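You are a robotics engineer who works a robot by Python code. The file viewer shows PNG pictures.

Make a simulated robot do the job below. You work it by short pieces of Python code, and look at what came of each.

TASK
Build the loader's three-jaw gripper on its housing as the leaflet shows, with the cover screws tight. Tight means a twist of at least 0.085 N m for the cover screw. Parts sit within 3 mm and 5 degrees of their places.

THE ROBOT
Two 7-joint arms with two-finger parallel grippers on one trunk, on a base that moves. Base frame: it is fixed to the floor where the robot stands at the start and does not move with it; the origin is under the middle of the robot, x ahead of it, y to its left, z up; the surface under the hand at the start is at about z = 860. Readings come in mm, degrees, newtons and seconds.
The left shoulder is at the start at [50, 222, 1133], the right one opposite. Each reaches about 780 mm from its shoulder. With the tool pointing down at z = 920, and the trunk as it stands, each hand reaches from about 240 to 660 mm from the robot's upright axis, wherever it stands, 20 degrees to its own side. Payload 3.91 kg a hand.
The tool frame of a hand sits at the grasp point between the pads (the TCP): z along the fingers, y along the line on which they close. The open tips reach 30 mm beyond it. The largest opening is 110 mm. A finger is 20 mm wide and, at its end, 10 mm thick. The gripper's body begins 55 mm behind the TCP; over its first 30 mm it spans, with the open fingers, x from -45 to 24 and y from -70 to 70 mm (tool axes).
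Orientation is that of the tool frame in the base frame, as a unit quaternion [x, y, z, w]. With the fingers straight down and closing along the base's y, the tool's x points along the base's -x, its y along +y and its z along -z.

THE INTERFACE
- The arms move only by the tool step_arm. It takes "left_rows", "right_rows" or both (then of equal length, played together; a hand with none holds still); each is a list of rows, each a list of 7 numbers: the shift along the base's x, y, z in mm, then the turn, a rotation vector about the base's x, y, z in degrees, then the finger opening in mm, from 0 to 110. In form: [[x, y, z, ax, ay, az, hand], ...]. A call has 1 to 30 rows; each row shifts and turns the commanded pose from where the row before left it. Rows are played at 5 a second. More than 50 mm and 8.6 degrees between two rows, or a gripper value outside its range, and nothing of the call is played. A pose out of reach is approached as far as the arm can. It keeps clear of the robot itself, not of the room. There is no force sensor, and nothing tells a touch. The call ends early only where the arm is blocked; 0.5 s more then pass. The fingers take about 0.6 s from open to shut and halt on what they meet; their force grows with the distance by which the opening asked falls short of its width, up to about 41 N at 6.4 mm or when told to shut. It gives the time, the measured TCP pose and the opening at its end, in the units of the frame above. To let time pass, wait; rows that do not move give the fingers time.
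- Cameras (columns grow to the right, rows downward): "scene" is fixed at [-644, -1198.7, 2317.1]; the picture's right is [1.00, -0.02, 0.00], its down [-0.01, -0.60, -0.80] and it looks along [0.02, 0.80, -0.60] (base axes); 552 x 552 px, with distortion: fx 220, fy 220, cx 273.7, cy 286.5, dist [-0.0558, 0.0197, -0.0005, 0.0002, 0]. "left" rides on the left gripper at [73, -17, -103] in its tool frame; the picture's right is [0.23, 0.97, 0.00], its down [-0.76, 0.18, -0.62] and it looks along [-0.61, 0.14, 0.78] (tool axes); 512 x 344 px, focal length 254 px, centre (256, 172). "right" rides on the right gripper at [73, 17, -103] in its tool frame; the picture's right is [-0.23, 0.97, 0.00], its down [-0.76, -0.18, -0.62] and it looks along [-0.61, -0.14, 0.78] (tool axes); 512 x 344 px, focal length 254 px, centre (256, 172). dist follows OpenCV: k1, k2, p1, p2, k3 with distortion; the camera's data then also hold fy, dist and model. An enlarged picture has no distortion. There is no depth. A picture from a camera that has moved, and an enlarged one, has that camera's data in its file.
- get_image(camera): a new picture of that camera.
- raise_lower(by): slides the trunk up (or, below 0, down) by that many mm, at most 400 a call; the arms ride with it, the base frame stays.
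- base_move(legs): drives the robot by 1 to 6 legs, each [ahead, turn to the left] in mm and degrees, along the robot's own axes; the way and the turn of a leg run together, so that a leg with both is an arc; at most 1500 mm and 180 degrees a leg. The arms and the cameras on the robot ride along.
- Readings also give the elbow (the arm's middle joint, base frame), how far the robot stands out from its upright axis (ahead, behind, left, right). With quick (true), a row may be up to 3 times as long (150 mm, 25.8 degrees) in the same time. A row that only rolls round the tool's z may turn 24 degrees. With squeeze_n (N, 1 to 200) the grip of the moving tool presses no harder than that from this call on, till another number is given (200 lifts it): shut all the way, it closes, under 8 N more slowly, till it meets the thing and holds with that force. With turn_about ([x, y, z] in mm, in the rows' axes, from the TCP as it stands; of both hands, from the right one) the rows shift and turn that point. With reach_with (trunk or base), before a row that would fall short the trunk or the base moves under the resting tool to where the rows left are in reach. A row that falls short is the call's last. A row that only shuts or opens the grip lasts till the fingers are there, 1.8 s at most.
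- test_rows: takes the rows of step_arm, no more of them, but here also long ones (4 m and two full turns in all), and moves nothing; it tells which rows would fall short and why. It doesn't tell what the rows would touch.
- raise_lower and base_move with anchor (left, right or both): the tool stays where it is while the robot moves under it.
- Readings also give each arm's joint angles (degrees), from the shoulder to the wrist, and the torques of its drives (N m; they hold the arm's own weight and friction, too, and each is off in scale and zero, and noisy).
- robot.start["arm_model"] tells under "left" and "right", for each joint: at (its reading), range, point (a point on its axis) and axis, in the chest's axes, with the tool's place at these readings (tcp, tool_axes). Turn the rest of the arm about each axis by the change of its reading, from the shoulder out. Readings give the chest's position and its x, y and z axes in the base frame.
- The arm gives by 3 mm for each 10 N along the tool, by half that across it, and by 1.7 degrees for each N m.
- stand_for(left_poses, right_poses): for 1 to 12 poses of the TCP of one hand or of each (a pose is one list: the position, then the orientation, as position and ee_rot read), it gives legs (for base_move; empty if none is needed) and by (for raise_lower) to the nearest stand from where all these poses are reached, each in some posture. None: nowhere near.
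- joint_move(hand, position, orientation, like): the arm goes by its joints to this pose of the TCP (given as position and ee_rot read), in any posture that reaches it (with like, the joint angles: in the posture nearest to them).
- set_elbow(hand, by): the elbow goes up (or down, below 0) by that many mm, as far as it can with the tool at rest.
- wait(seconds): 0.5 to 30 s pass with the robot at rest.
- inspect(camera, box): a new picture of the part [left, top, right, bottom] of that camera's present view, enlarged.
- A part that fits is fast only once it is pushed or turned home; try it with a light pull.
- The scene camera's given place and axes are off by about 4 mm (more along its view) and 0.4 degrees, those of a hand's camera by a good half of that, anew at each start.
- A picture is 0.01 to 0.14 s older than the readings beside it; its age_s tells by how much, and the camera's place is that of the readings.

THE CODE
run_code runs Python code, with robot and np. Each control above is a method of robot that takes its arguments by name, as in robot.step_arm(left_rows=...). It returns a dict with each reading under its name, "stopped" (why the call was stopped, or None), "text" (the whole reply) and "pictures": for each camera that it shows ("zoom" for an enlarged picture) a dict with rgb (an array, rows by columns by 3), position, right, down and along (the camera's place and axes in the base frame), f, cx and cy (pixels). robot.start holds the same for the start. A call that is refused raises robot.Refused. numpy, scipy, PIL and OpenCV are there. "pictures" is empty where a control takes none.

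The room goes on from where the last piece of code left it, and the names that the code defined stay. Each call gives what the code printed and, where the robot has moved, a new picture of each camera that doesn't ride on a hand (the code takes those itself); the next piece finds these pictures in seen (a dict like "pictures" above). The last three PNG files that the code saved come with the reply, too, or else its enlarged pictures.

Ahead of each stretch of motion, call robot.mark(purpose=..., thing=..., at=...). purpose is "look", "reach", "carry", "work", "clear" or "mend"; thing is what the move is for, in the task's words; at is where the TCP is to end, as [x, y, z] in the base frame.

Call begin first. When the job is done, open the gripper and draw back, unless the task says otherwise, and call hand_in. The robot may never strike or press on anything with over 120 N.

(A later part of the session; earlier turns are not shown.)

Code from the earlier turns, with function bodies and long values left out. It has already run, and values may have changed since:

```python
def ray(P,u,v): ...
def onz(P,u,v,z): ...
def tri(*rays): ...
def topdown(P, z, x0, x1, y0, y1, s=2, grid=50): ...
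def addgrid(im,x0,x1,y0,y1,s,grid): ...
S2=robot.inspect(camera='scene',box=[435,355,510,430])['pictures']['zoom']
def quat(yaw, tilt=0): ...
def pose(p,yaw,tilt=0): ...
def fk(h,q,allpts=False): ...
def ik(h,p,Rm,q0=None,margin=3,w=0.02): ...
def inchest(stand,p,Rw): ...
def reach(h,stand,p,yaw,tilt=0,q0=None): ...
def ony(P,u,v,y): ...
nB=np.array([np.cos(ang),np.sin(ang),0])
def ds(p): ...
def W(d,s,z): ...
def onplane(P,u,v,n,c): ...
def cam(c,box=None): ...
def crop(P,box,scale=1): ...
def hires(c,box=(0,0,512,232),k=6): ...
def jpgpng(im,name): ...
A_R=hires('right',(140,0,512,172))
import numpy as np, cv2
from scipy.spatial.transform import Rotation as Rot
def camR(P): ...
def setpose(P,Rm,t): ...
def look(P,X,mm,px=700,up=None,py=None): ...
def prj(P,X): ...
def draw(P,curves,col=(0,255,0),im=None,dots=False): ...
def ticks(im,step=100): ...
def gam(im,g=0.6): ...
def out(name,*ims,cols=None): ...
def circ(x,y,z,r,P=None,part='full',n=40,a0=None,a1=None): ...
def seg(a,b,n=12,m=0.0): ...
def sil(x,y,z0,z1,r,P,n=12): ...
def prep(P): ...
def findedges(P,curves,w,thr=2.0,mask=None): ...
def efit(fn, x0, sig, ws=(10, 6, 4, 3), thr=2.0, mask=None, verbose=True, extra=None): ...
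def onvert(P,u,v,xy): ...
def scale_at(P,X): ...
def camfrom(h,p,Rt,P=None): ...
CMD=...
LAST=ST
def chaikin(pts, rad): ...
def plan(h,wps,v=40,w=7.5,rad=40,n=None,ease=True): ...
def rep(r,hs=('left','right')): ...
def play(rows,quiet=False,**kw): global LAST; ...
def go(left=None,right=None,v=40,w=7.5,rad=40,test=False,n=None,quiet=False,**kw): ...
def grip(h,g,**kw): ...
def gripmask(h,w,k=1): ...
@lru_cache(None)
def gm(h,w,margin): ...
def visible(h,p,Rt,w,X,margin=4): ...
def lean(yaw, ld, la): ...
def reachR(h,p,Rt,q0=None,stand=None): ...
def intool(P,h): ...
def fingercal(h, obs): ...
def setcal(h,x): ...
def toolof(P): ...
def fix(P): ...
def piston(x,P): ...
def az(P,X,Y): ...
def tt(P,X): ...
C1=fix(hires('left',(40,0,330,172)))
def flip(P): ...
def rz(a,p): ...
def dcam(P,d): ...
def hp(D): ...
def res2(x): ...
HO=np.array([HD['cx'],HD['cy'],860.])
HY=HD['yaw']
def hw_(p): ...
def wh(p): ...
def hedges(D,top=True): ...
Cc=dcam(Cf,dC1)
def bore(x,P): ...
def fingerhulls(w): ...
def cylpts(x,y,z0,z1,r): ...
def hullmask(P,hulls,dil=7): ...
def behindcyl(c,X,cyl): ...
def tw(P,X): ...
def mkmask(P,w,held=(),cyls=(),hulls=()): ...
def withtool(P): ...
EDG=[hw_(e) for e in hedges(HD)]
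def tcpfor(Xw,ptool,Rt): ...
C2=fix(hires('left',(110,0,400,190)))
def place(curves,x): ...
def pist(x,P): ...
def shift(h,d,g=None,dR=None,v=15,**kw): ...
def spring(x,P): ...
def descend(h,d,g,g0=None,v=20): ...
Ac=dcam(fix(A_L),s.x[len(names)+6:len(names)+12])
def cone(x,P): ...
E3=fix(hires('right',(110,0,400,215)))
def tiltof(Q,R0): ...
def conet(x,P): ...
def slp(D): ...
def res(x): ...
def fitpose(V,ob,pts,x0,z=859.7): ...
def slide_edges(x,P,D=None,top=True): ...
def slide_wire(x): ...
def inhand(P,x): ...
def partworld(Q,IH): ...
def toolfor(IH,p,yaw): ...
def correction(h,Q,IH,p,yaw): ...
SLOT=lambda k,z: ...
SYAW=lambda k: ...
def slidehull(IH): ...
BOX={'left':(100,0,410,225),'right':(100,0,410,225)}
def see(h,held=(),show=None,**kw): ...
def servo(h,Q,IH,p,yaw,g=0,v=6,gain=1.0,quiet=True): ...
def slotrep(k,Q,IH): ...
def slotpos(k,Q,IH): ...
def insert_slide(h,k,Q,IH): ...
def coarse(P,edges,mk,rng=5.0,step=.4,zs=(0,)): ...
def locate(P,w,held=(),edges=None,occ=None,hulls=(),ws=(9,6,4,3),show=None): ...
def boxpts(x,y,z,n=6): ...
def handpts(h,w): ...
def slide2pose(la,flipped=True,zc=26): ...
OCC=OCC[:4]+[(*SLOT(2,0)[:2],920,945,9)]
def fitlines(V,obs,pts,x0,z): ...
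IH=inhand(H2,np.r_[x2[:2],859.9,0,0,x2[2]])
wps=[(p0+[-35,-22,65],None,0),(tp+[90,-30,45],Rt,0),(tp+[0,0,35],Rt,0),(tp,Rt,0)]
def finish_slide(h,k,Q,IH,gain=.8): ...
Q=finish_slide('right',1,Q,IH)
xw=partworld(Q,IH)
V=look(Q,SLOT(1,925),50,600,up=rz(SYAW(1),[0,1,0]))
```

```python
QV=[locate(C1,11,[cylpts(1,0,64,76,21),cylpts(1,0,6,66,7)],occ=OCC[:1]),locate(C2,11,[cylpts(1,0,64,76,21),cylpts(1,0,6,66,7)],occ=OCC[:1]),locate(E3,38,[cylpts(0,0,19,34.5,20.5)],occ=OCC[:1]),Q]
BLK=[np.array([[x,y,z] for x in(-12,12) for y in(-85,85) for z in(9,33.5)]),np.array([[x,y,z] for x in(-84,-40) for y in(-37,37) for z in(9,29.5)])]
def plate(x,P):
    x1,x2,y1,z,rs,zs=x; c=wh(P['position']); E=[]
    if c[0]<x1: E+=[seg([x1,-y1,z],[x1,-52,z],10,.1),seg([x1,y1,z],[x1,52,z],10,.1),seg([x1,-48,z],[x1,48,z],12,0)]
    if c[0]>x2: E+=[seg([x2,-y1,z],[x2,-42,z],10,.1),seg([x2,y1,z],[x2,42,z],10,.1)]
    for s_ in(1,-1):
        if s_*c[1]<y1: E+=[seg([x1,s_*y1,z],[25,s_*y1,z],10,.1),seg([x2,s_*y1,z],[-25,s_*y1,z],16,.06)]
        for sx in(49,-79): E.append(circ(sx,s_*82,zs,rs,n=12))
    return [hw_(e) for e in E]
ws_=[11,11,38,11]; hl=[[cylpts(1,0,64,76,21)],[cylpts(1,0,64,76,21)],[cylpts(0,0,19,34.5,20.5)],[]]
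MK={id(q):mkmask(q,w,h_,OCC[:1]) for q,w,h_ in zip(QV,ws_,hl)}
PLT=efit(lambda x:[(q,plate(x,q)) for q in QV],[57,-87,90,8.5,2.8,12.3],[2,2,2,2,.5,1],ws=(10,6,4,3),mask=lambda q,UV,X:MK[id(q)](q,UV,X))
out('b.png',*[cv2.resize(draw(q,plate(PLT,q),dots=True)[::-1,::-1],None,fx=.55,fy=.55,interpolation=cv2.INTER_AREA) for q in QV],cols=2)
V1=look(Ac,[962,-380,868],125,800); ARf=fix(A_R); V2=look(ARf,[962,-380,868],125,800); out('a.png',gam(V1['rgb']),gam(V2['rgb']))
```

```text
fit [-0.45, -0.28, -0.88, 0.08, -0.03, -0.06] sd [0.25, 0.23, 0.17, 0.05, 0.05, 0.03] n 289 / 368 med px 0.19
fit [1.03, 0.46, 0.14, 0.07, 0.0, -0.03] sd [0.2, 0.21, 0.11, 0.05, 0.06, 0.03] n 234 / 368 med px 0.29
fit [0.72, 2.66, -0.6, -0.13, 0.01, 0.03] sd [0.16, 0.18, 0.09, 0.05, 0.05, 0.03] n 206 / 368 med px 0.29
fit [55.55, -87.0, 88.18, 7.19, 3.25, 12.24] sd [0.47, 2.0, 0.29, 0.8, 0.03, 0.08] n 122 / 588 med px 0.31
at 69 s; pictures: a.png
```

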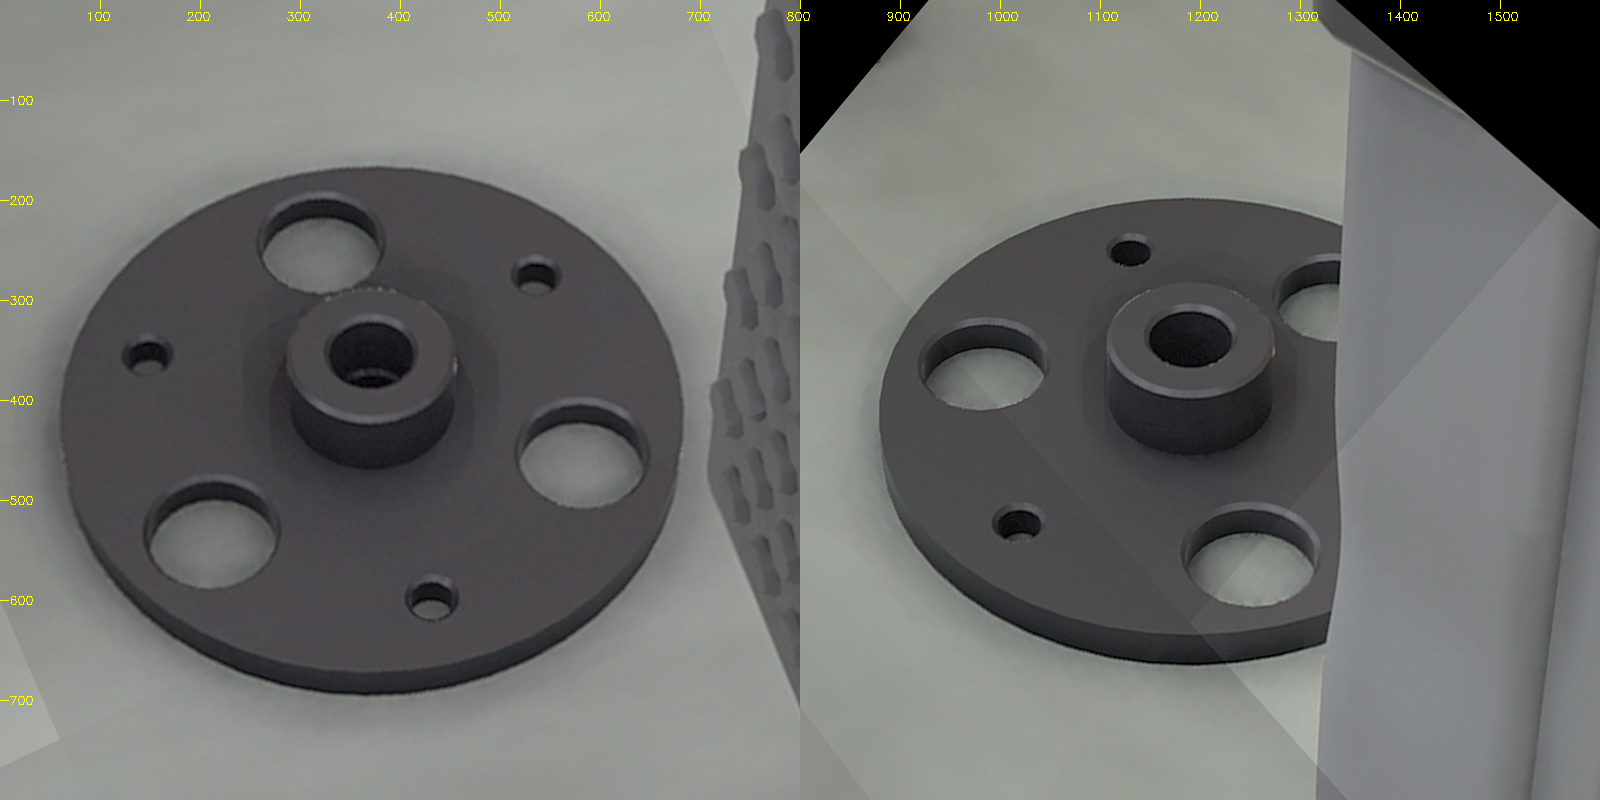

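```python
Qf=flip(Q); print([wh(onz(Qf,*uv,869)).round(1) for uv in[(1366,289),(1106,1255)]])
print([wh(onz(Cc,*uv,869)).round(1) for uv in[(1421,339),(247,966)]])
def coverE(x,P,D,outer=True):
    R_,t,rb,rbh,rs,hb,rbo,rc=D; A=az(P,x[0],x[1])-x[5]
    E=[circ(0,0,t,R_,a0=A+75,a1=A+285,n=50)] if outer else []
    E+=[circ(0,0,0,R_,a0=A-60,a1=A+60,n=30)]
    for k in range(3):
        c=rz(120*k,[rb,0,0]); E.append(circ(c[0],c[1],t-.7,rbh,a0=A-65,a1=A+65,n=12)); E.append(circ(c[0],c[1],0.5,rbh,a0=A+135,a1=A+225,n=10)); E.append(circ(c[0],c[1],t,rbh+.9,a0=A+135,a1=A+225,n=10))
        c=rz(120*k+60,[37,0,0]); E.append(circ(c[0],c[1],t,rs,n=14))
    E+=[circ(0,0,hb-1,rbo,a0=A-80,a1=A+80,n=20),circ(0,0,hb,rc,n=20)]
    return place(E,x)
c=onz(V1,372,415,865); hb_=onz(V1,581,452,865); yaw0=np.degrees(np.arctan2(*(hb_-c)[1::-1])); print(c,np.linalg.norm(hb_-c),yaw0,onvert(V1,372,350,c))
xv=efit(lambda x:[(V1,coverE(x[:6],V1,x[6:]))],[c[0],c[1],859.7,0,0,yaw0,49,5.5,34,9.5,3.9,19.5,13,7],[2,2,0,0,0,3,1,1,1,1,1,2,1,1],ws=(10,6,4,3),thr=.6)
CV=xv[:6].copy();CD=xv[6:].copy()
out('a.png',draw(V1,coverE(CV,V1,CD),im=gam(V1['rgb']),dots=True))
```

```text
[array([-81.5,  88.3,   9. ]), array([58.2, 88.7,  9. ])]
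[array([ 61.2, -94.2,   9. ]), array([-91.9,  94.4,   9. ])]
[ 964.05091221 -376.04972458  865.        ] 33.32117072373104 -139.11212444769654 [ 963.98407258 -376.14166571  881.96134715]
fit [965.46, -377.11, 859.7, 0.0, 0.0, -142.32, 49.59, 4.23, 33.97, 9.17, 3.42, 18.72, 12.53, 6.39] sd [0.06, 0.05, 0.0, 0.0, 0.0, 0.07, 0.07, 0.12, 0.06, 0.04, 0.06, 0.17, 0.11, 0.07] n 251 / 258 med px 0.56
at 69 s; pictures: a.png
```

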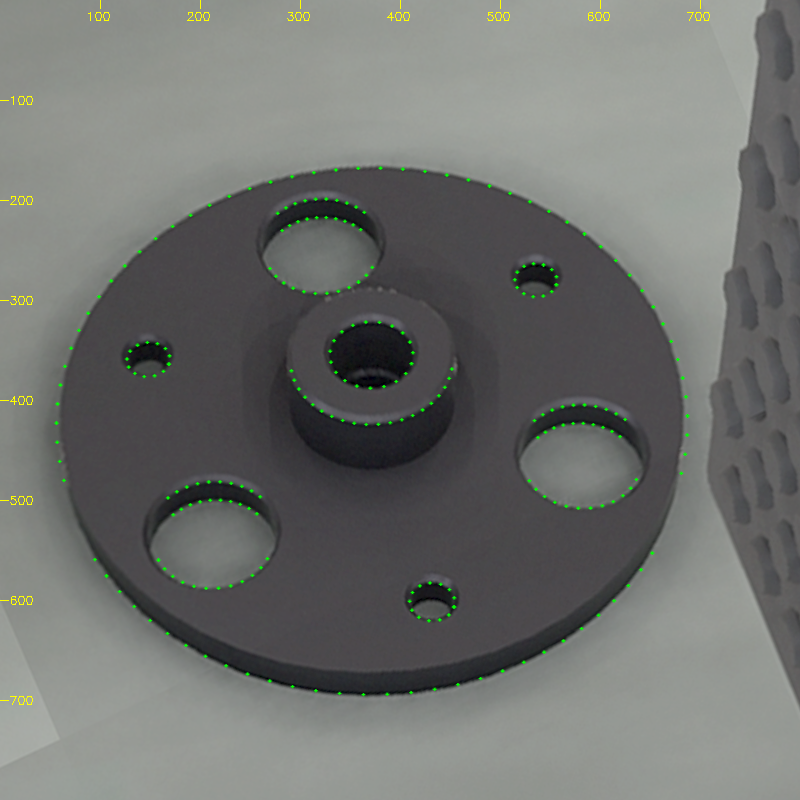

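```python
PLT=efit(lambda x:[(q,plate(x,q)) for q in QV],[61.2,-91.5,94.2,9,3.25,12.25],[2,2,2,2,.5,1],ws=(8,6,4,3),mask=lambda q,UV,X:MK[id(q)](q,UV,X))
for yaw in(-188,-8):
  for la in(8,12,16):
    Rt=lean(yaw,-8,la); pg=np.array([965.3,-377,859.7+9.5+10*np.sin(np.radians(la))])-Rt.apply([0,0,30])
    q,e=reachR('right',pg,Rt,[85,0,-85,30,-90,80,0 if yaw<-90 else -150]); 
    p2=pg-[965.3,-377,859.7]+[HO[0],HO[1],951]; q2,e2=reachR('right',p2,Rt,[95,20,-90,120,-85,70,80 if yaw<-90 else -90])
    C=camfrom('right',p2,Rt); X=np.vstack(EDG[15:]+plate(PLT,C)); vis=visible('right',p2,Rt,26,X)&~behindcyl(C['position'],X,(HO[0],HO[1],951,957,50))&~behindcyl(C['position'],X,OCC[0])
    print(yaw,la,round(e,1),q.round(),round(e2,1),q2.round(),'seen',vis.sum(),len(X))
```

```text
fit [61.62, -91.54, 94.62, 7.67, 3.25, 12.24] sd [0.09, 0.14, 0.07, 0.18, 0.03, 0.08] n 281 / 588 med px 0.36
-188 8 0.0 [ 85.   6. -89.  40. -96.  79.  21.] 0.0 [105.  20. -94. 118. -85.  84.  84.] seen 174 322
-188 12 0.0 [ 85.  10. -89.  49. -99.  76.  27.] 0.0 [105.  21. -95. 121. -89.  83.  88.] seen 170 322
-188 16 0.0 [  84.   14.  -89.   57. -103.   73.   31.] 0.0 [106.  21. -95. 124. -94.  82.  91.] seen 163 322
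-8 8 0.0 [  85.    6.  -90.   40.  -96.   79. -158.] 0.0 [104.  20. -94. 118. -86.  84. -96.] seen 124 302
-8 12 0.0 [  85.   10.  -90.   49.  -98.   75. -153.] 0.0 [105.  21. -95. 121. -89.  83. -92.] seen 122 302
-8 16 0.0 [  85.   14.  -91.   57. -101.   72. -149.] 0.0 [106.  21. -95. 124. -93.  82. -89.] seen 120 302
at 69 s; pictures: none, as the robot has not moved
```

```python
OCC=OCC[:5]+[(*SLOT(1,0)[:2],920,945,9)]
robot.mark(purpose='clear',thing='third slide',at=[711,-181,1010])
play({'right':[[0,0,1,0,0,0,18]]},quiet=True)
def coverpose(x,la=10):
    hd=x[5]+120; Rt=lean(hd-180,hd,la)
    c=np.array([x[0],x[1],859.7+15])+rz(hd,[1.8,0,0])
    return c-Rt.apply([0,0,25]),Rt
pg,Rg=coverpose(CV); ph=pg+Rg.apply([0,0,-38]); p0=CMD['right'][0].copy(); print(pg,wh((Rg.apply(boxpts((-10,10),(-6,6),(8,30)))+pg))[:,2].min())
robot.mark(purpose='reach',thing='cover',at=[float(a) for a in pg])
go(right=[(p0+[0,0,55],None,20),(ph+[-60,40,55],Rg,44),(ph-[1.5,.5,0],Rg,44)],rad=35)
K1=fix(hires('right',(100,0,410,225))); print(K1['tp'])
def fitcover(P,x0,sig,w,D=None,ws=(8,5,3,2),dims=False):
    mk=mkmask(P,w)
    if dims: return efit(lambda x:[(P,coverE(x[:6],P,x[6:]))],np.r_[x0,CD],np.r_[sig,[.3,1,.3,.3,.3,1,.5,.5]],ws=ws,thr=.6,mask=mk)
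    return efit(lambda x:[(P,coverE(x,P,CD))],x0,sig,ws=ws,thr=.6,mask=mk)
d0=coarse(K1,coverE(CV,K1,CD),mkmask(K1,44)); x0=CV.copy(); x0[:3]-=d0
xv=fitcover(K1,x0,[2,2,0,0,0,2],44,dims=True)
V=look(K1,[965,-377,866],120,900,up=nB); out('a.png',draw(V,coverE(xv[:6],V,xv[6:]),im=gam(V['rgb']),dots=True))
```

```text
[ 963.10970839 -376.14624535  899.32019383] 8.039479458269737
right pos [955.5, -375.7, 938.2] err [-0.0, -1.6, 1.5] rot err [0.1, 0.05, 0.11] grip 44.1 
   q [90.5, 8.9, -93.6, 47.8, -93.6, 80.1, 40.8] tau [13.2, 0.18, 5.28, -0.06, -0.22, -0.19, -0.01] elbow [644.2, -435.4, 1137.6]
t 72.3 chest [410.2, -76.4, 1134.4] stopped None
[ 952.77782136 -373.47896765  938.33473216]
fit [962.32, -375.27, 859.7, 0.0, 0.0, -142.15, 49.38, 3.84, 34.29, 9.44, 3.71, 19.53, 12.78, 6.43] sd [0.05, 0.06, 0.0, 0.0, 0.0, 0.07, 0.07, 0.27, 0.07, 0.04, 0.05, 0.32, 0.06, 0.04] n 173 / 258 med px 0.52
at 72 s; pictures: scene, a.png
```

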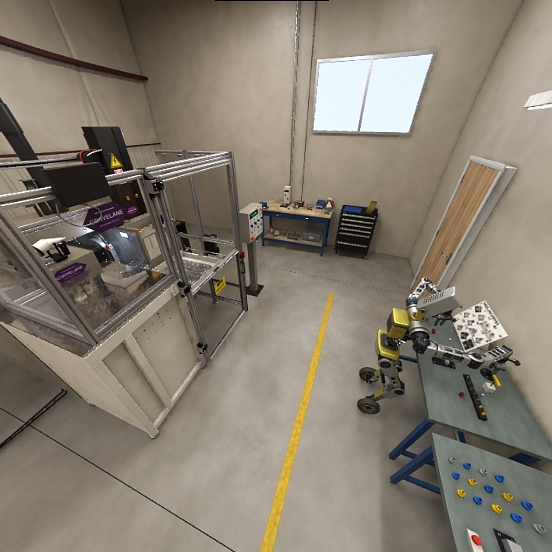

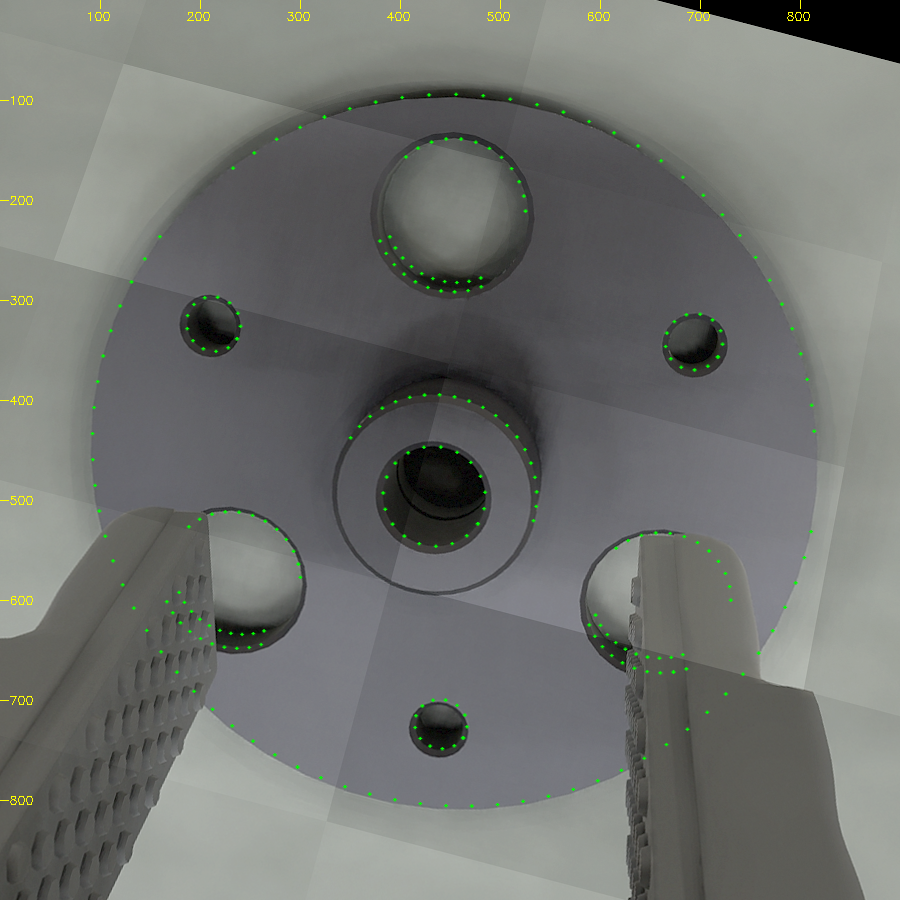

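```python
def coverE(x,P,D,outer=True):
    R_,t,rb,rbh,rs,hb,rbo,rc=D; A=az(P,x[0],x[1])-x[5]
    E=[circ(0,0,t,R_,a0=A+75,a1=A+285,n=50)]
    for k in range(3):
        c=rz(120*k,[rb,0,0]); E.append(circ(c[0],c[1],t,rbh,n=28))
        c=rz(120*k+60,[37,0,0]); E.append(circ(c[0],c[1],t,rs,n=16))
    E+=[circ(0,0,hb,rbo,n=30),circ(0,0,hb,rc,n=20)]
    return place(E,x)
cs=[onz(V,*uv,865.5) for uv in[(211,326),(695,345),(439,728)]]; c=np.mean(cs,0); print(c,[np.linalg.norm(a-c) for a in cs],onvert(V,434,497,c))
CD=np.array([49,5.8,34,10.4,4.1,19.7,11.8,7.1])
xv=fitcover(K1,[c[0],c[1],859.7,0,0,-142.2],[1,1,0,0,0,1],44,dims=True,ws=(4,3,2))
out('a.png',draw(V,coverE(xv[:6],V,xv[6:]),im=gam(V['rgb']),dots=True))
```

```text
[ 962.34366213 -375.32087218  865.5       ] [np.float64(36.877089589903456), np.float64(36.897797133171906), np.float64(36.795035362264954)] [ 962.35960799 -375.30466838  879.57691997]
fit [962.22, -375.18, 859.7, 0.0, 0.0, -142.32, 48.91, 5.64, 33.99, 10.63, 4.16, 19.83, 12.16, 7.26] sd [0.04, 0.04, 0.0, 0.0, 0.0, 0.05, 0.07, 0.19, 0.05, 0.03, 0.03, 0.23, 0.04, 0.04] n 181 / 232 med px 0.15
at 72 s; pictures: a.png
```

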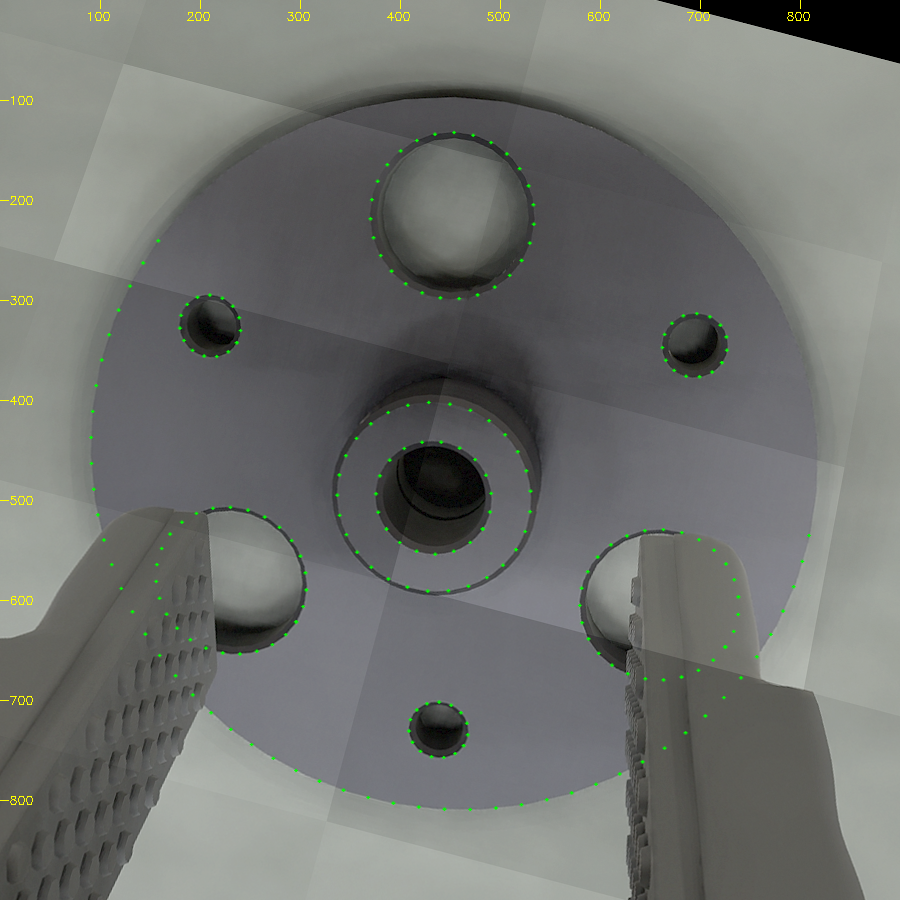

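```python
CV=xv[:6].copy(); CD=xv[6:].copy(); CD[1]=5.8; CD[5]=20.0
pg,Rg=coverpose(CV); pg=pg+[0,0,.6]; d=pg-K1['tp']; p0=CMD['right'][0].copy(); print(d)
go(right=[(p0+d+Rg.apply([0,0,-18]),Rg,42),(p0+d,Rg,38)],v=16,rad=8)
grip('right',0)
K2=fix(hires('right',(100,0,410,225))); print(K2['tp'])
d0=coarse(K2,coverE(CV,K2,CD),mkmask(K2,25),zs=(-1,0,1)); x0=CV.copy(); x0[:3]-=d0
xv=fitcover(K2,x0,[2,2,1,.3,.3,1],25,ws=(4,3,2)); IH=inhand(K2,xv); print(IH[0],Rot.from_matrix(IH[1]).as_euler('xyz',degrees=True))
V=look(K2,[965,-377,866],120,800,up=nB); out('a.png',draw(V,coverE(xv,V,CD),im=gam(V['rgb']),dots=True))
```

```text
[  7.09125451  -0.7348346  -38.41453834]
right pos [961.9, -375.3, 899.8] err [-0.7, -0.4, 1.5] rot err [0.08, -0.08, 0.09] grip 37.4 
   q [86.7, 6.3, -94.6, 42.7, -94.8, 76.3, 38.8] tau [12.93, -0.36, 5.0, -0.05, -0.13, -0.1, 0.1] elbow [649.9, -420.7, 1116.9]
t 73.8 chest [410.2, -76.4, 1134.3] stopped None
right pos [961.9, -375.4, 899.8] err [-0.7, -0.5, 1.5] rot err [0.08, -0.08, 0.09] grip 24.6 
   q [86.7, 6.3, -94.6, 42.7, -94.8, 76.3, 38.8] tau [12.82, -0.28, 5.59, 0.19, 0.02, -0.21, -0.06] elbow [649.9, -420.7, 1116.9]
t 74.4 chest [410.2, -76.4, 1134.3] stopped None
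[ 960.50172764 -374.86582382  899.55209452]
fit [963.39, -375.93, 859.5, -0.01, 0.05, -142.39] sd [0.03, 0.03, 0.08, 0.1, 0.1, 0.04] n 143 / 232 med px 0.19
[-3.85675946 -0.04968429 39.97975058] [171.43530245   5.06281172 119.75672558]
at 74 s; pictures: scene, a.png
```

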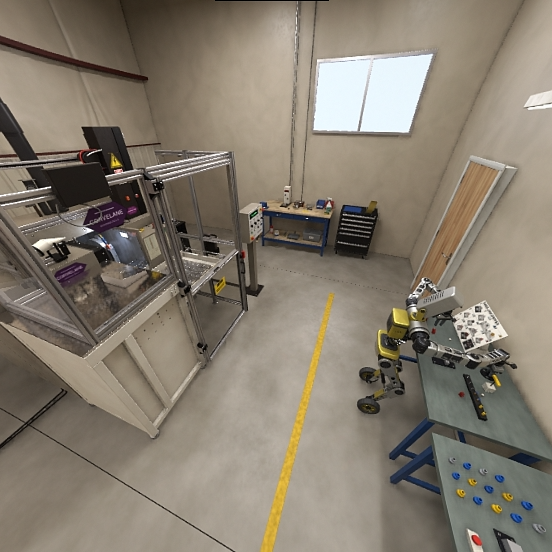

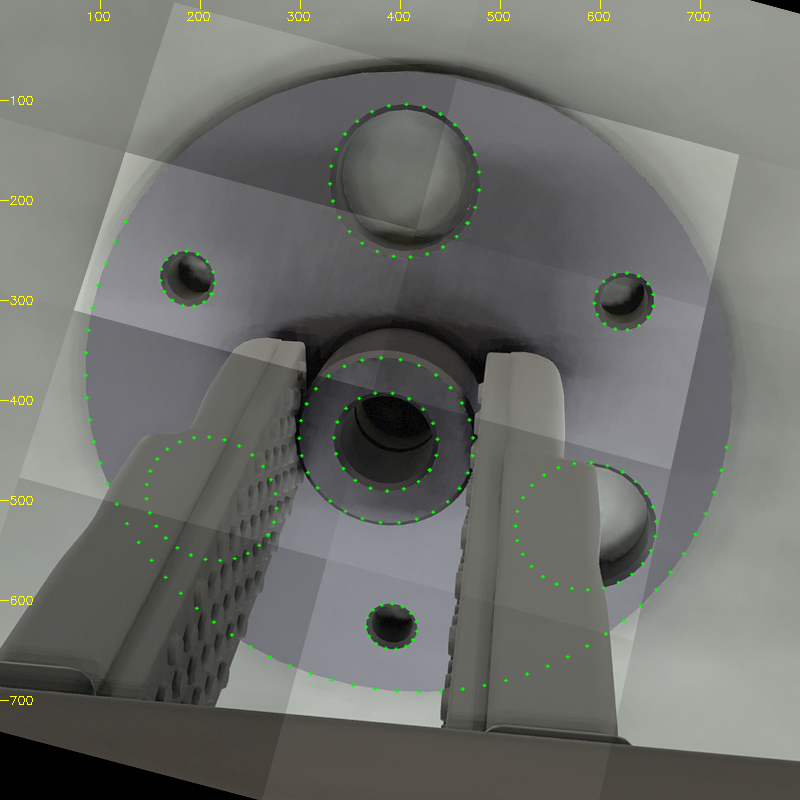

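```python
CYAW=HY-120
robot.mark(purpose='carry',thing='cover',at=[float(a) for a in toolfor(IH,[HO[0],HO[1],925],CYAW)[0]])
tp,Rt=toolfor(IH,[HO[0],HO[1],953.5],CYAW); tp=tp-[2.0,1.0,1.0]; p0=CMD['right'][0].copy()
go(right=[(p0+[-25,15,120],None,0),(tp+[10,-8,25],Rt,0),(tp,Rt,0)],rad=50,v=34)
def coverhull(IH): return [cylpts(0,0,-.5,6.5,50)@IH[1].T+IH[0],cylpts(0,0,5,21,14)@IH[1].T+IH[0]]
def see(h,held=(),show=None,edges=None,**kw):
    P=fix(hires(h,BOX[h])); return locate(P,LAST[h+'_gripper_width'],held,show=show,edges=(edges or EDG)+plate(PLT,P),**kw)
BOX={'left':(60,0,450,225),'right':(60,0,450,225)}
Q=see('right',coverhull(IH)); xw=partworld(Q,IH); xv=fitcover(Q,xw,[1,1,1,1,1,1],25,ws=(4,3,2)); print(wh(xw[:3]),wh(xv[:3]),xv[3:5],xv[5]-CYAW)
X=np.vstack(EDG+plate(PLT,Q)); ok=mkmask(Q,25,coverhull(IH),OCC)(Q,prj(Q,X),X)
V=look(Q,[HO[0],HO[1],930],220,1000,up=nB); out('a.png',draw(V,coverE(xv,V,CD)+[X[ok]],im=gam(V['rgb'],.8),dots=True))
```

```text
right pos [720.5, -211.1, 994.1] err [-1.6, 0.9, 1.6] rot err [0.14, 0.01, 0.02] grip 24.6 
   q [101.8, 19.3, -90.8, 118.6, -88.5, 88.8, 99.6] tau [8.49, -0.2, 8.14, -1.1, -0.07, 0.04, -0.06] elbow [612.5, -475.2, 1191.7]
t 77.4 chest [409.6, -75.9, 1130.2] stopped None
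fit [1.2, 0.12, 1.94, 0.06, -0.01, -0.12] sd [0.2, 0.22, 0.08, 0.05, 0.05, 0.02] n 180 / 520 med px 0.22
fit [724.76, -211.24, 953.47, 0.34, 0.09, -141.47] sd [0.03, 0.03, 0.08, 0.11, 0.11, 0.04] n 142 / 232 med px 0.22
[-2.35434046 -0.13066968 93.45195105] [-2.35643089 -0.13643577 93.47262298] [0.3402744  0.09264382] 0.07250866586579718
at 77 s; pictures: scene, a.png
```

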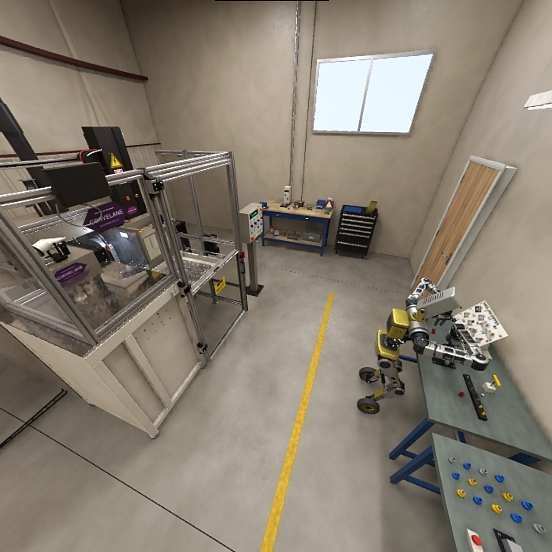

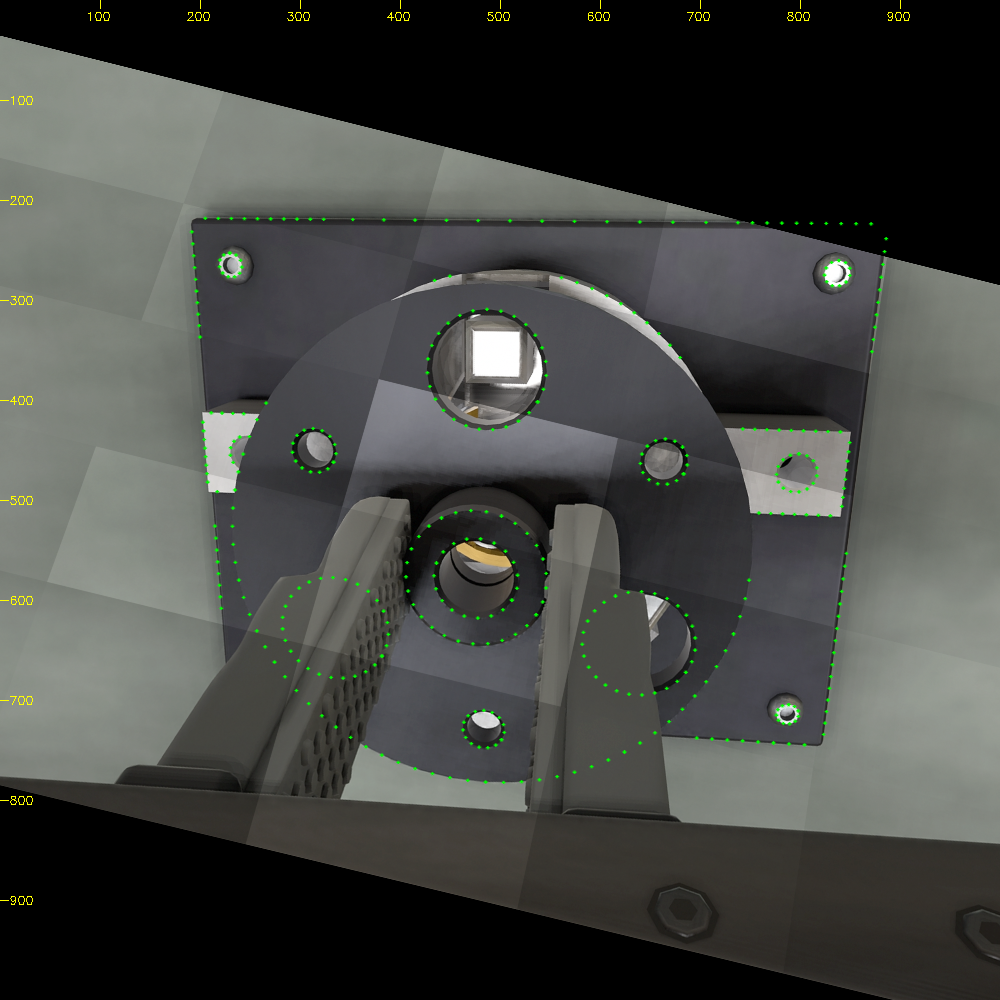

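```python
def coverrep(Q):
    xw=partworld(Q,IH); xv=fitcover(Q,xw,[1,1,1,1,1,1],25,ws=(5,3,2)); print('cover',wh(xv[:3]).round(2),'tilt',xv[3:5].round(2),'yaw',round((xv[5]-CYAW+180)%360-180,2),'slip',(xv-xw).round(2)); return xv
servo('right',Q,IH,[HO[0],HO[1],949],CYAW)
Q=see('right',coverhull(IH)); xv=coverrep(Q); e=np.r_[HO[:2]-xv[:2],0]
if np.linalg.norm(e)<1.1:
    p0=CMD['right'][0].copy(); go(right=[(p0+e*.8+[0,0,-1],None,0),(p0+e*.8+[0,0,940-xv[2]],None,0)],v=3,rad=.3)
    Q=see('right',coverhull(IH)); xv=coverrep(Q)
V=look(Q,[HO[0],HO[1],945],130,700,up=nB); out('a.png',draw(V,coverE(xv,V,CD),im=gam(V['rgb'],.8),dots=True))
```

```text
fit [1.63, -0.28, 0.1, 0.09, -0.01, -0.02] sd [0.23, 0.31, 0.09, 0.07, 0.06, 0.02] n 174 / 520 med px 0.26
fit [727.71, -213.18, 948.85, -0.23, 0.17, -141.42] sd [0.03, 0.03, 0.08, 0.11, 0.1, 0.04] n 141 / 232 med px 0.20
cover [ 1.1  -0.86 88.85] tilt [-0.23  0.17] yaw 0.13 slip [-0.   -0.    0.02 -0.01  0.04  0.01]
at 78 s; pictures: scene, a.png
```

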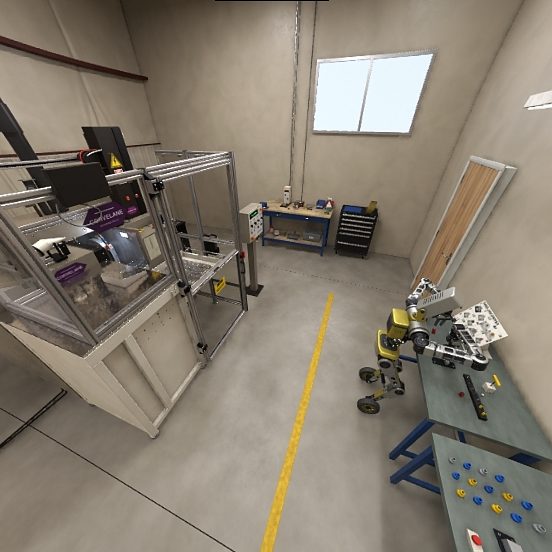

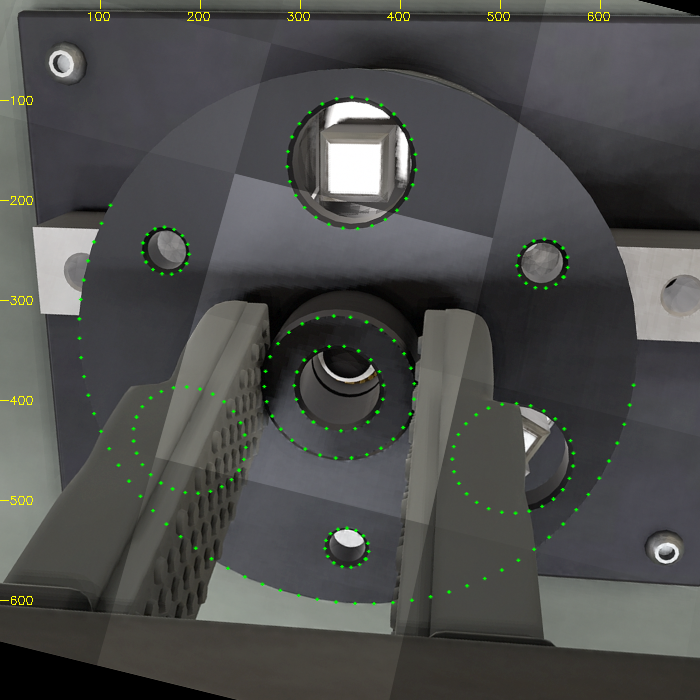

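```python
p0=CMD['right'][0].copy(); go(right=[(p0+e*.65+[0,0,-.5],None,0),(p0+e*.65+[0,0,940-xv[2]],None,0)],v=3,rad=.3)
Q=see('right',coverhull(IH)); xv=coverrep(Q)
V=look(Q,[HO[0],HO[1],945],130,700,up=nB); out('a.png',draw(V,coverE(xv,V,CD),im=gam(V['rgb'],.8),dots=True))
```

```text
right pos [724.1, -211.4, 980.4] err [0.3, 0.3, 1.2] rot err [0.02, 0.13, 0.15] grip 24.6 
   q [100.6, 18.9, -92.3, 118.3, -90.4, 88.1, 99.6] tau [8.57, -0.17, 7.73, -0.65, -0.33, 0.0, 0.06] elbow [613.1, -474.0, 1183.1]
t 79.2 chest [409.6, -75.9, 1130.1] stopped None
fit [2.25, 0.09, -0.15, 0.09, -0.01, -0.06] sd [0.21, 0.29, 0.08, 0.07, 0.05, 0.02] n 177 / 520 med px 0.27
fit [727.56, -211.95, 940.81, -0.16, 0.12, -141.43] sd [0.03, 0.03, 0.08, 0.11, 0.11, 0.04] n 143 / 232 med px 0.21
cover [ 0.5   0.23 80.81] tilt [-0.16  0.12] yaw 0.11 slip [ 0.   -0.01  0.03  0.01  0.03  0.02]
at 79 s; pictures: scene, a.png
```

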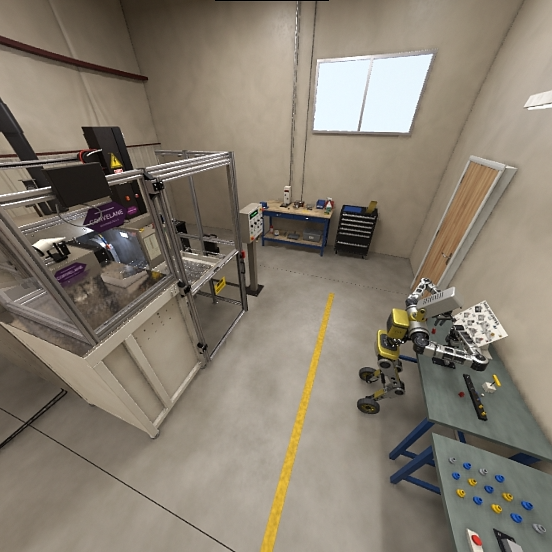

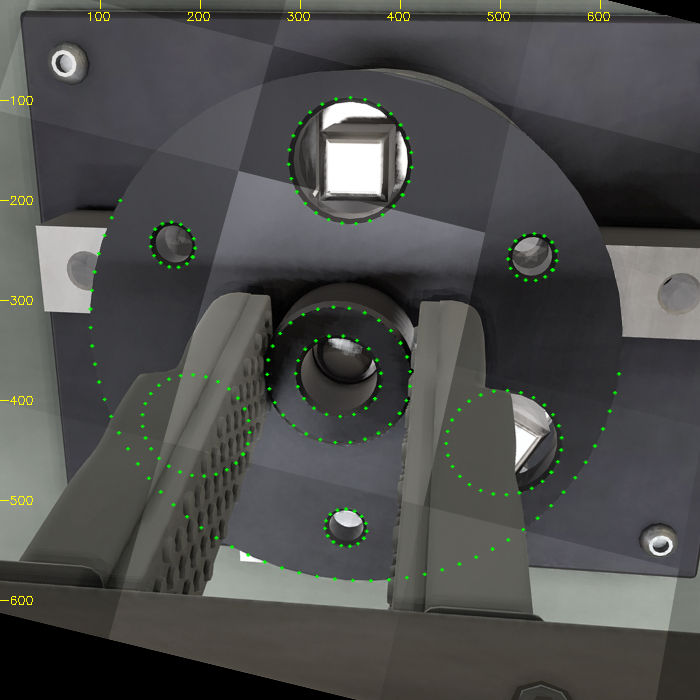

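```python
e=np.r_[HO[:2]-xv[:2],0]
shift('right',e*.5+[0,0,922.5-xv[2]],g=0,v=5,quiet=False)
Q=see('right',coverhull(IH)); xv=coverrep(Q)
V=look(Q,[HO[0],HO[1],935],130,800,up=nB); out('a.png',draw(V,coverE(xv,V,CD),im=gam(V['rgb'],.8),dots=True))
```

```text
right pos [722.9, -211.4, 964.9] err [-0.7, 0.3, 4.0] rot err [0.11, -0.0, 0.17] grip 24.6 
   q [99.0, 18.9, -93.9, 118.8, -92.9, 86.9, 100.2] tau [6.55, 0.71, 4.93, -1.37, -0.57, -0.08, -0.08] elbow [614.3, -476.2, 1171.9]
t 80.4 chest [410.0, -75.9, 1132.1] stopped None
fit [1.33, -0.36, 0.29, 0.05, 0.04, -0.01] sd [0.19, 0.26, 0.08, 0.06, 0.05, 0.02] n 181 / 520 med px 0.29
fit [726.67, -211.77, 925.97, 0.04, 0.08, -141.38] sd [0.03, 0.03, 0.08, 0.11, 0.11, 0.04] n 141 / 232 med px 0.19
cover [-0.39  0.07 65.97] tilt [0.04 0.08] yaw 0.17 slip [-0.02  0.04  0.07  0.12  0.11 -0.  ]
at 80 s; pictures: scene, a.png
```

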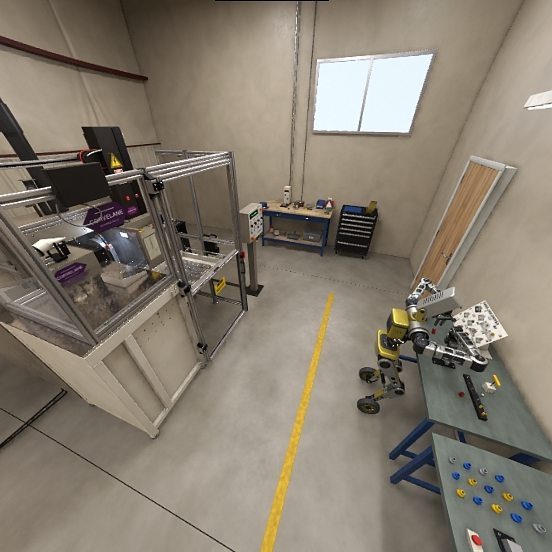

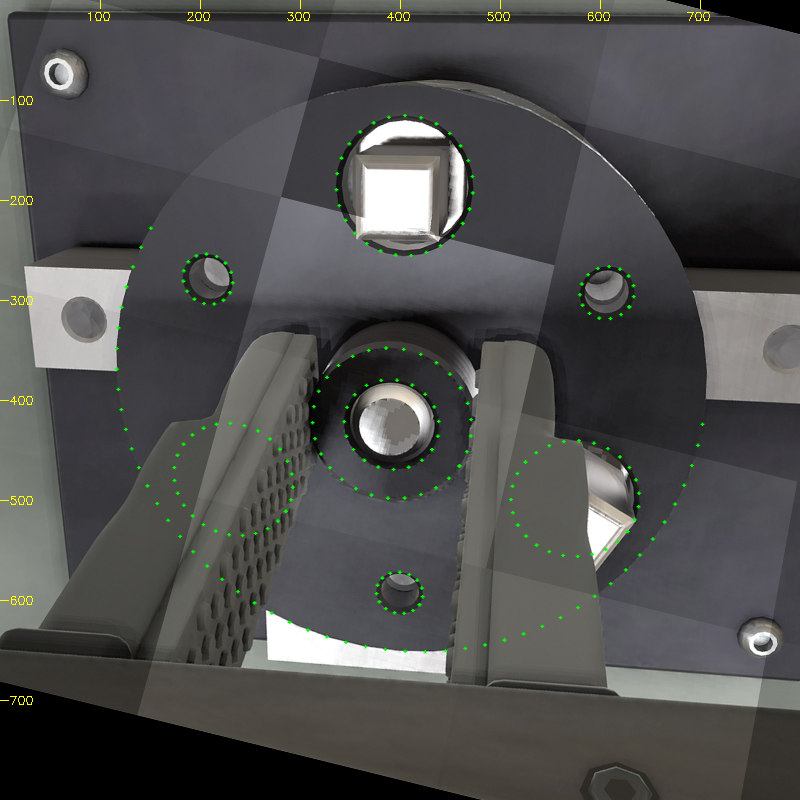

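```python
robot.mark(purpose='work',thing='cover',at=[723,-211.5,964])
shift('right',[.2,0,-4.5],g=0,v=3,quiet=False)
Q=see('right',coverhull(IH)); xv=coverrep(Q)
Q2=locate(Q['raw'],24.6,coverhull(IH)); xv2=coverrep(Q2)
V=look(Q,hw_([45,-10,66]),50,800,up=nB); out('a.png',gam(V['rgb'],.7))
```

```text
right pos [722.9, -211.4, 964.8] err [-0.9, 0.3, 8.4] rot err [-0.05, -0.21, 0.16] grip 24.6 
   q [99.0, 18.9, -93.9, 118.8, -93.1, 86.9, 100.2] tau [4.54, 0.19, 0.94, -1.01, -0.65, -0.42, -0.06] elbow [615.1, -475.2, 1173.3]
t 81.2 chest [409.5, -75.9, 1132.0] stopped None
fit [1.9, 0.77, 0.93, 0.09, 0.04, -0.02] sd [0.19, 0.27, 0.08, 0.06, 0.05, 0.02] n 179 / 520 med px 0.30
fit [726.73, -211.79, 925.97, 0.05, 0.03, -141.38] sd [0.03, 0.03, 0.08, 0.11, 0.1, 0.04] n 141 / 232 med px 0.18
cover [-3.300e-01  6.000e-02  6.597e+01] tilt [0.05 0.03] yaw 0.16 slip [-0.07  0.07  0.11  0.23  0.21  0.  ]
fit [1.71, 1.05, 1.16, 0.01, -0.03, -0.0] sd [0.41, 0.43, 0.15, 0.11, 0.12, 0.04] n 77 / 368 med px 0.23
fit [726.74, -211.75, 926.1, -0.04, -0.05, -141.37] sd [0.03, 0.03, 0.08, 0.11, 0.1, 0.04] n 141 / 232 med px 0.19
cover [-0.32  0.11 66.1 ] tilt [-0.04 -0.05] yaw 0.18 slip [-0.07  0.07  0.11  0.23  0.21  0.01]
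at 81 s; pictures: scene, a.png
```

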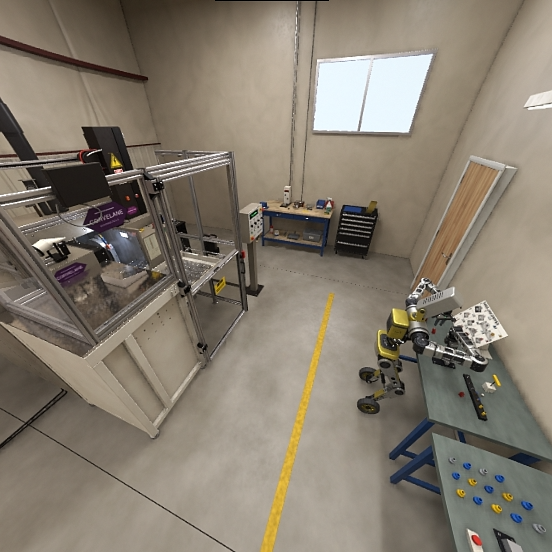

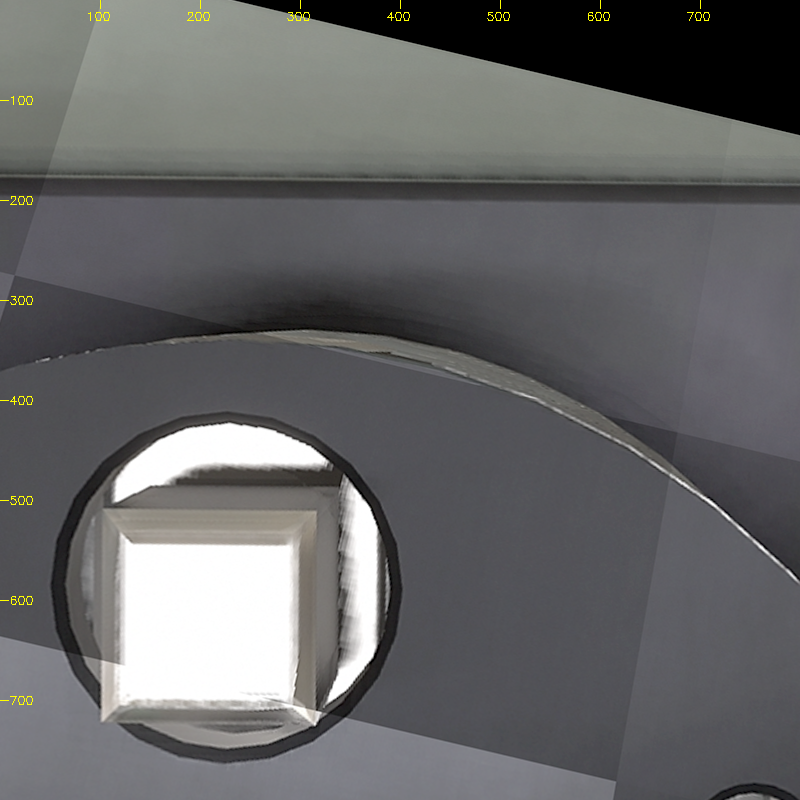

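```python
COV=xv.copy()
V1=look(Ac,[765,-440,885],130,800,py=400);V2=look(ARf,[765,-440,885],130,800,py=400); V3=look(QV[2],[785,-395,885],50,800,py=600);
V4=look(Ac,[868,-480,940],170,800,py=600)
out('a.png',V1,V2,cols=1); out('b.png',gam(V3['rgb']),V4)
```

```text
at 81 s; pictures: a.png, b.png
```

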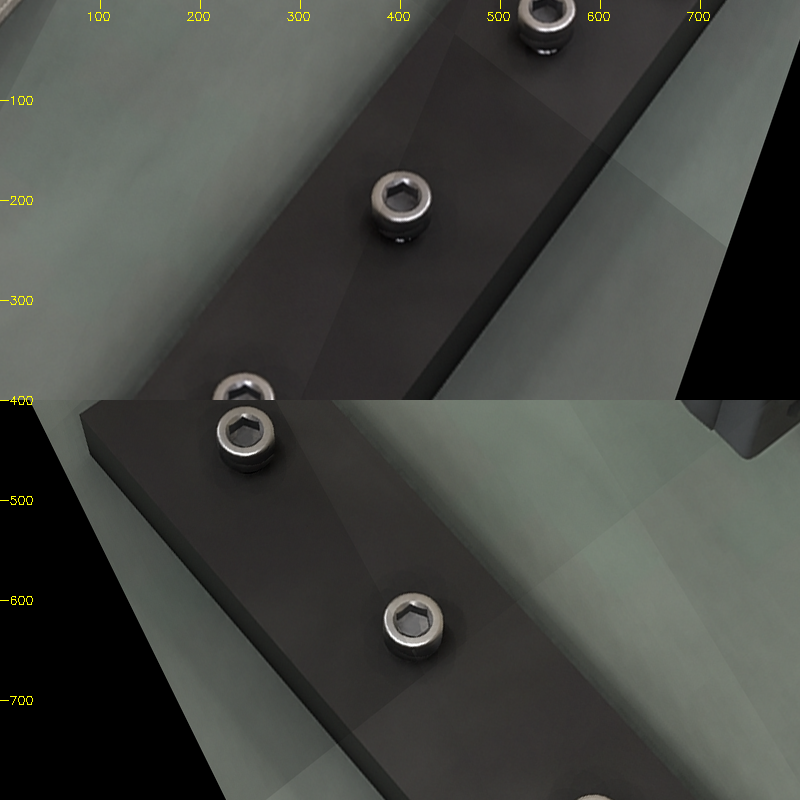

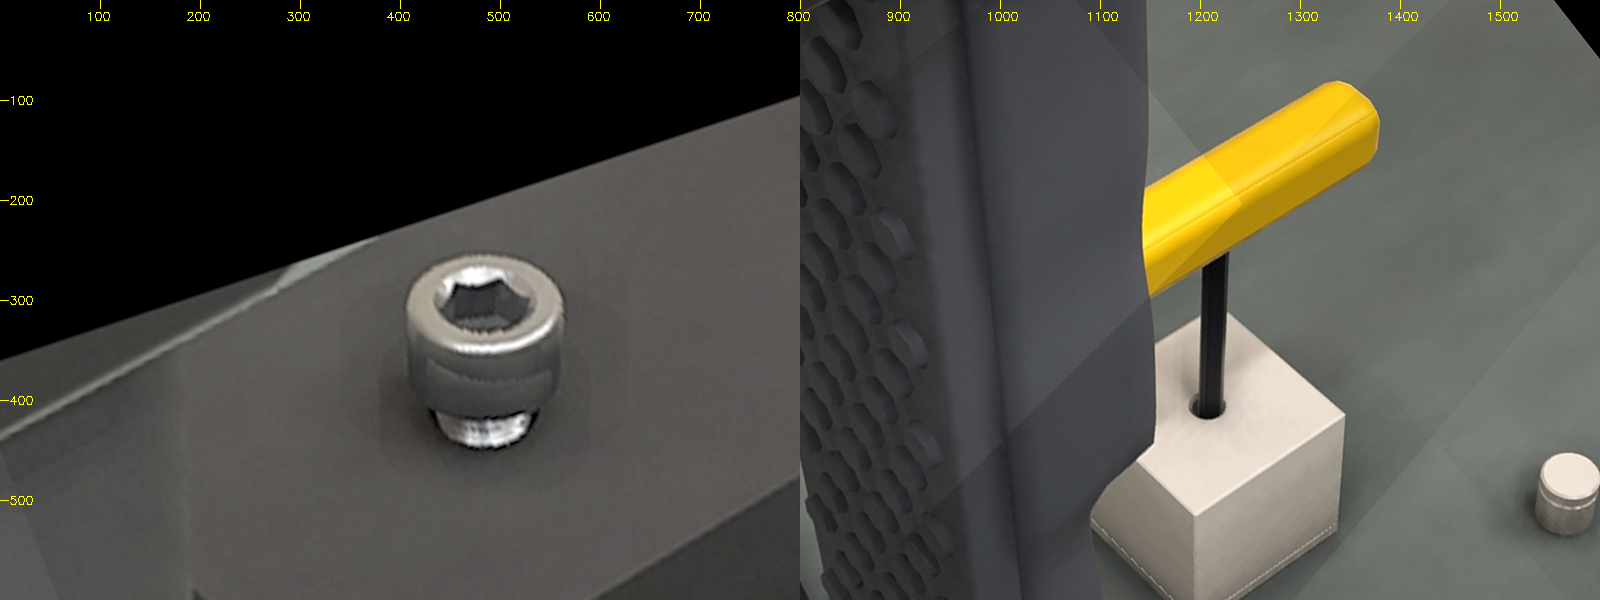

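```python
s2,r_=tri(ray(V1,402,198),ray(V2,413,221)); print(s2,r_)
s1,r_=tri(ray(V1,243,399),ray(V2,246,34)); print(s1,r_, tri(ray(V3,484,298),ray(V2,246,34),ray(V1,243,399)))
s3=onz(V1,547,9,s2[2]); print(s3)
print('head d',158*scale_at(V3,s1),'shank',96*scale_at(V3,s1))
b=onz(V4,408,406,902); print('key hole',b, onz(V4,394,602,859.7),onz(V4,538,531,859.7), onvert(V4,395,517,onz(V4,394,602,859.7)))
ARv=look(ARf,[868,-480,940],200,800); Sv=look(S2,[857,-484,940],200,800); out('a.png',ARv,Sv)
```

```text
[ 764.89115197 -442.85767059  880.65131319] [0.4392000561255522, 0.4392000561255981]
[ 781.53482475 -401.15413093  880.69063355] [0.6794747872615132, 0.6794747872615261] (array([ 781.66410073, -401.12954888,  881.3738992 ]), [0.6626790000232965, 1.0370661128307141, 0.4065877079605242])
[ 748.84480671 -485.30966925  880.65131319]
head d 10.045302531518082 shank 6.103474955859088
key hole [ 867.56789766 -482.9943129   902.        ] [ 859.00827534 -460.4491808   859.7       ] [ 838.59218703 -494.76089221  859.7       ] [ 858.7579024  -460.58579938  892.28376584]
at 81 s; pictures: a.png
```

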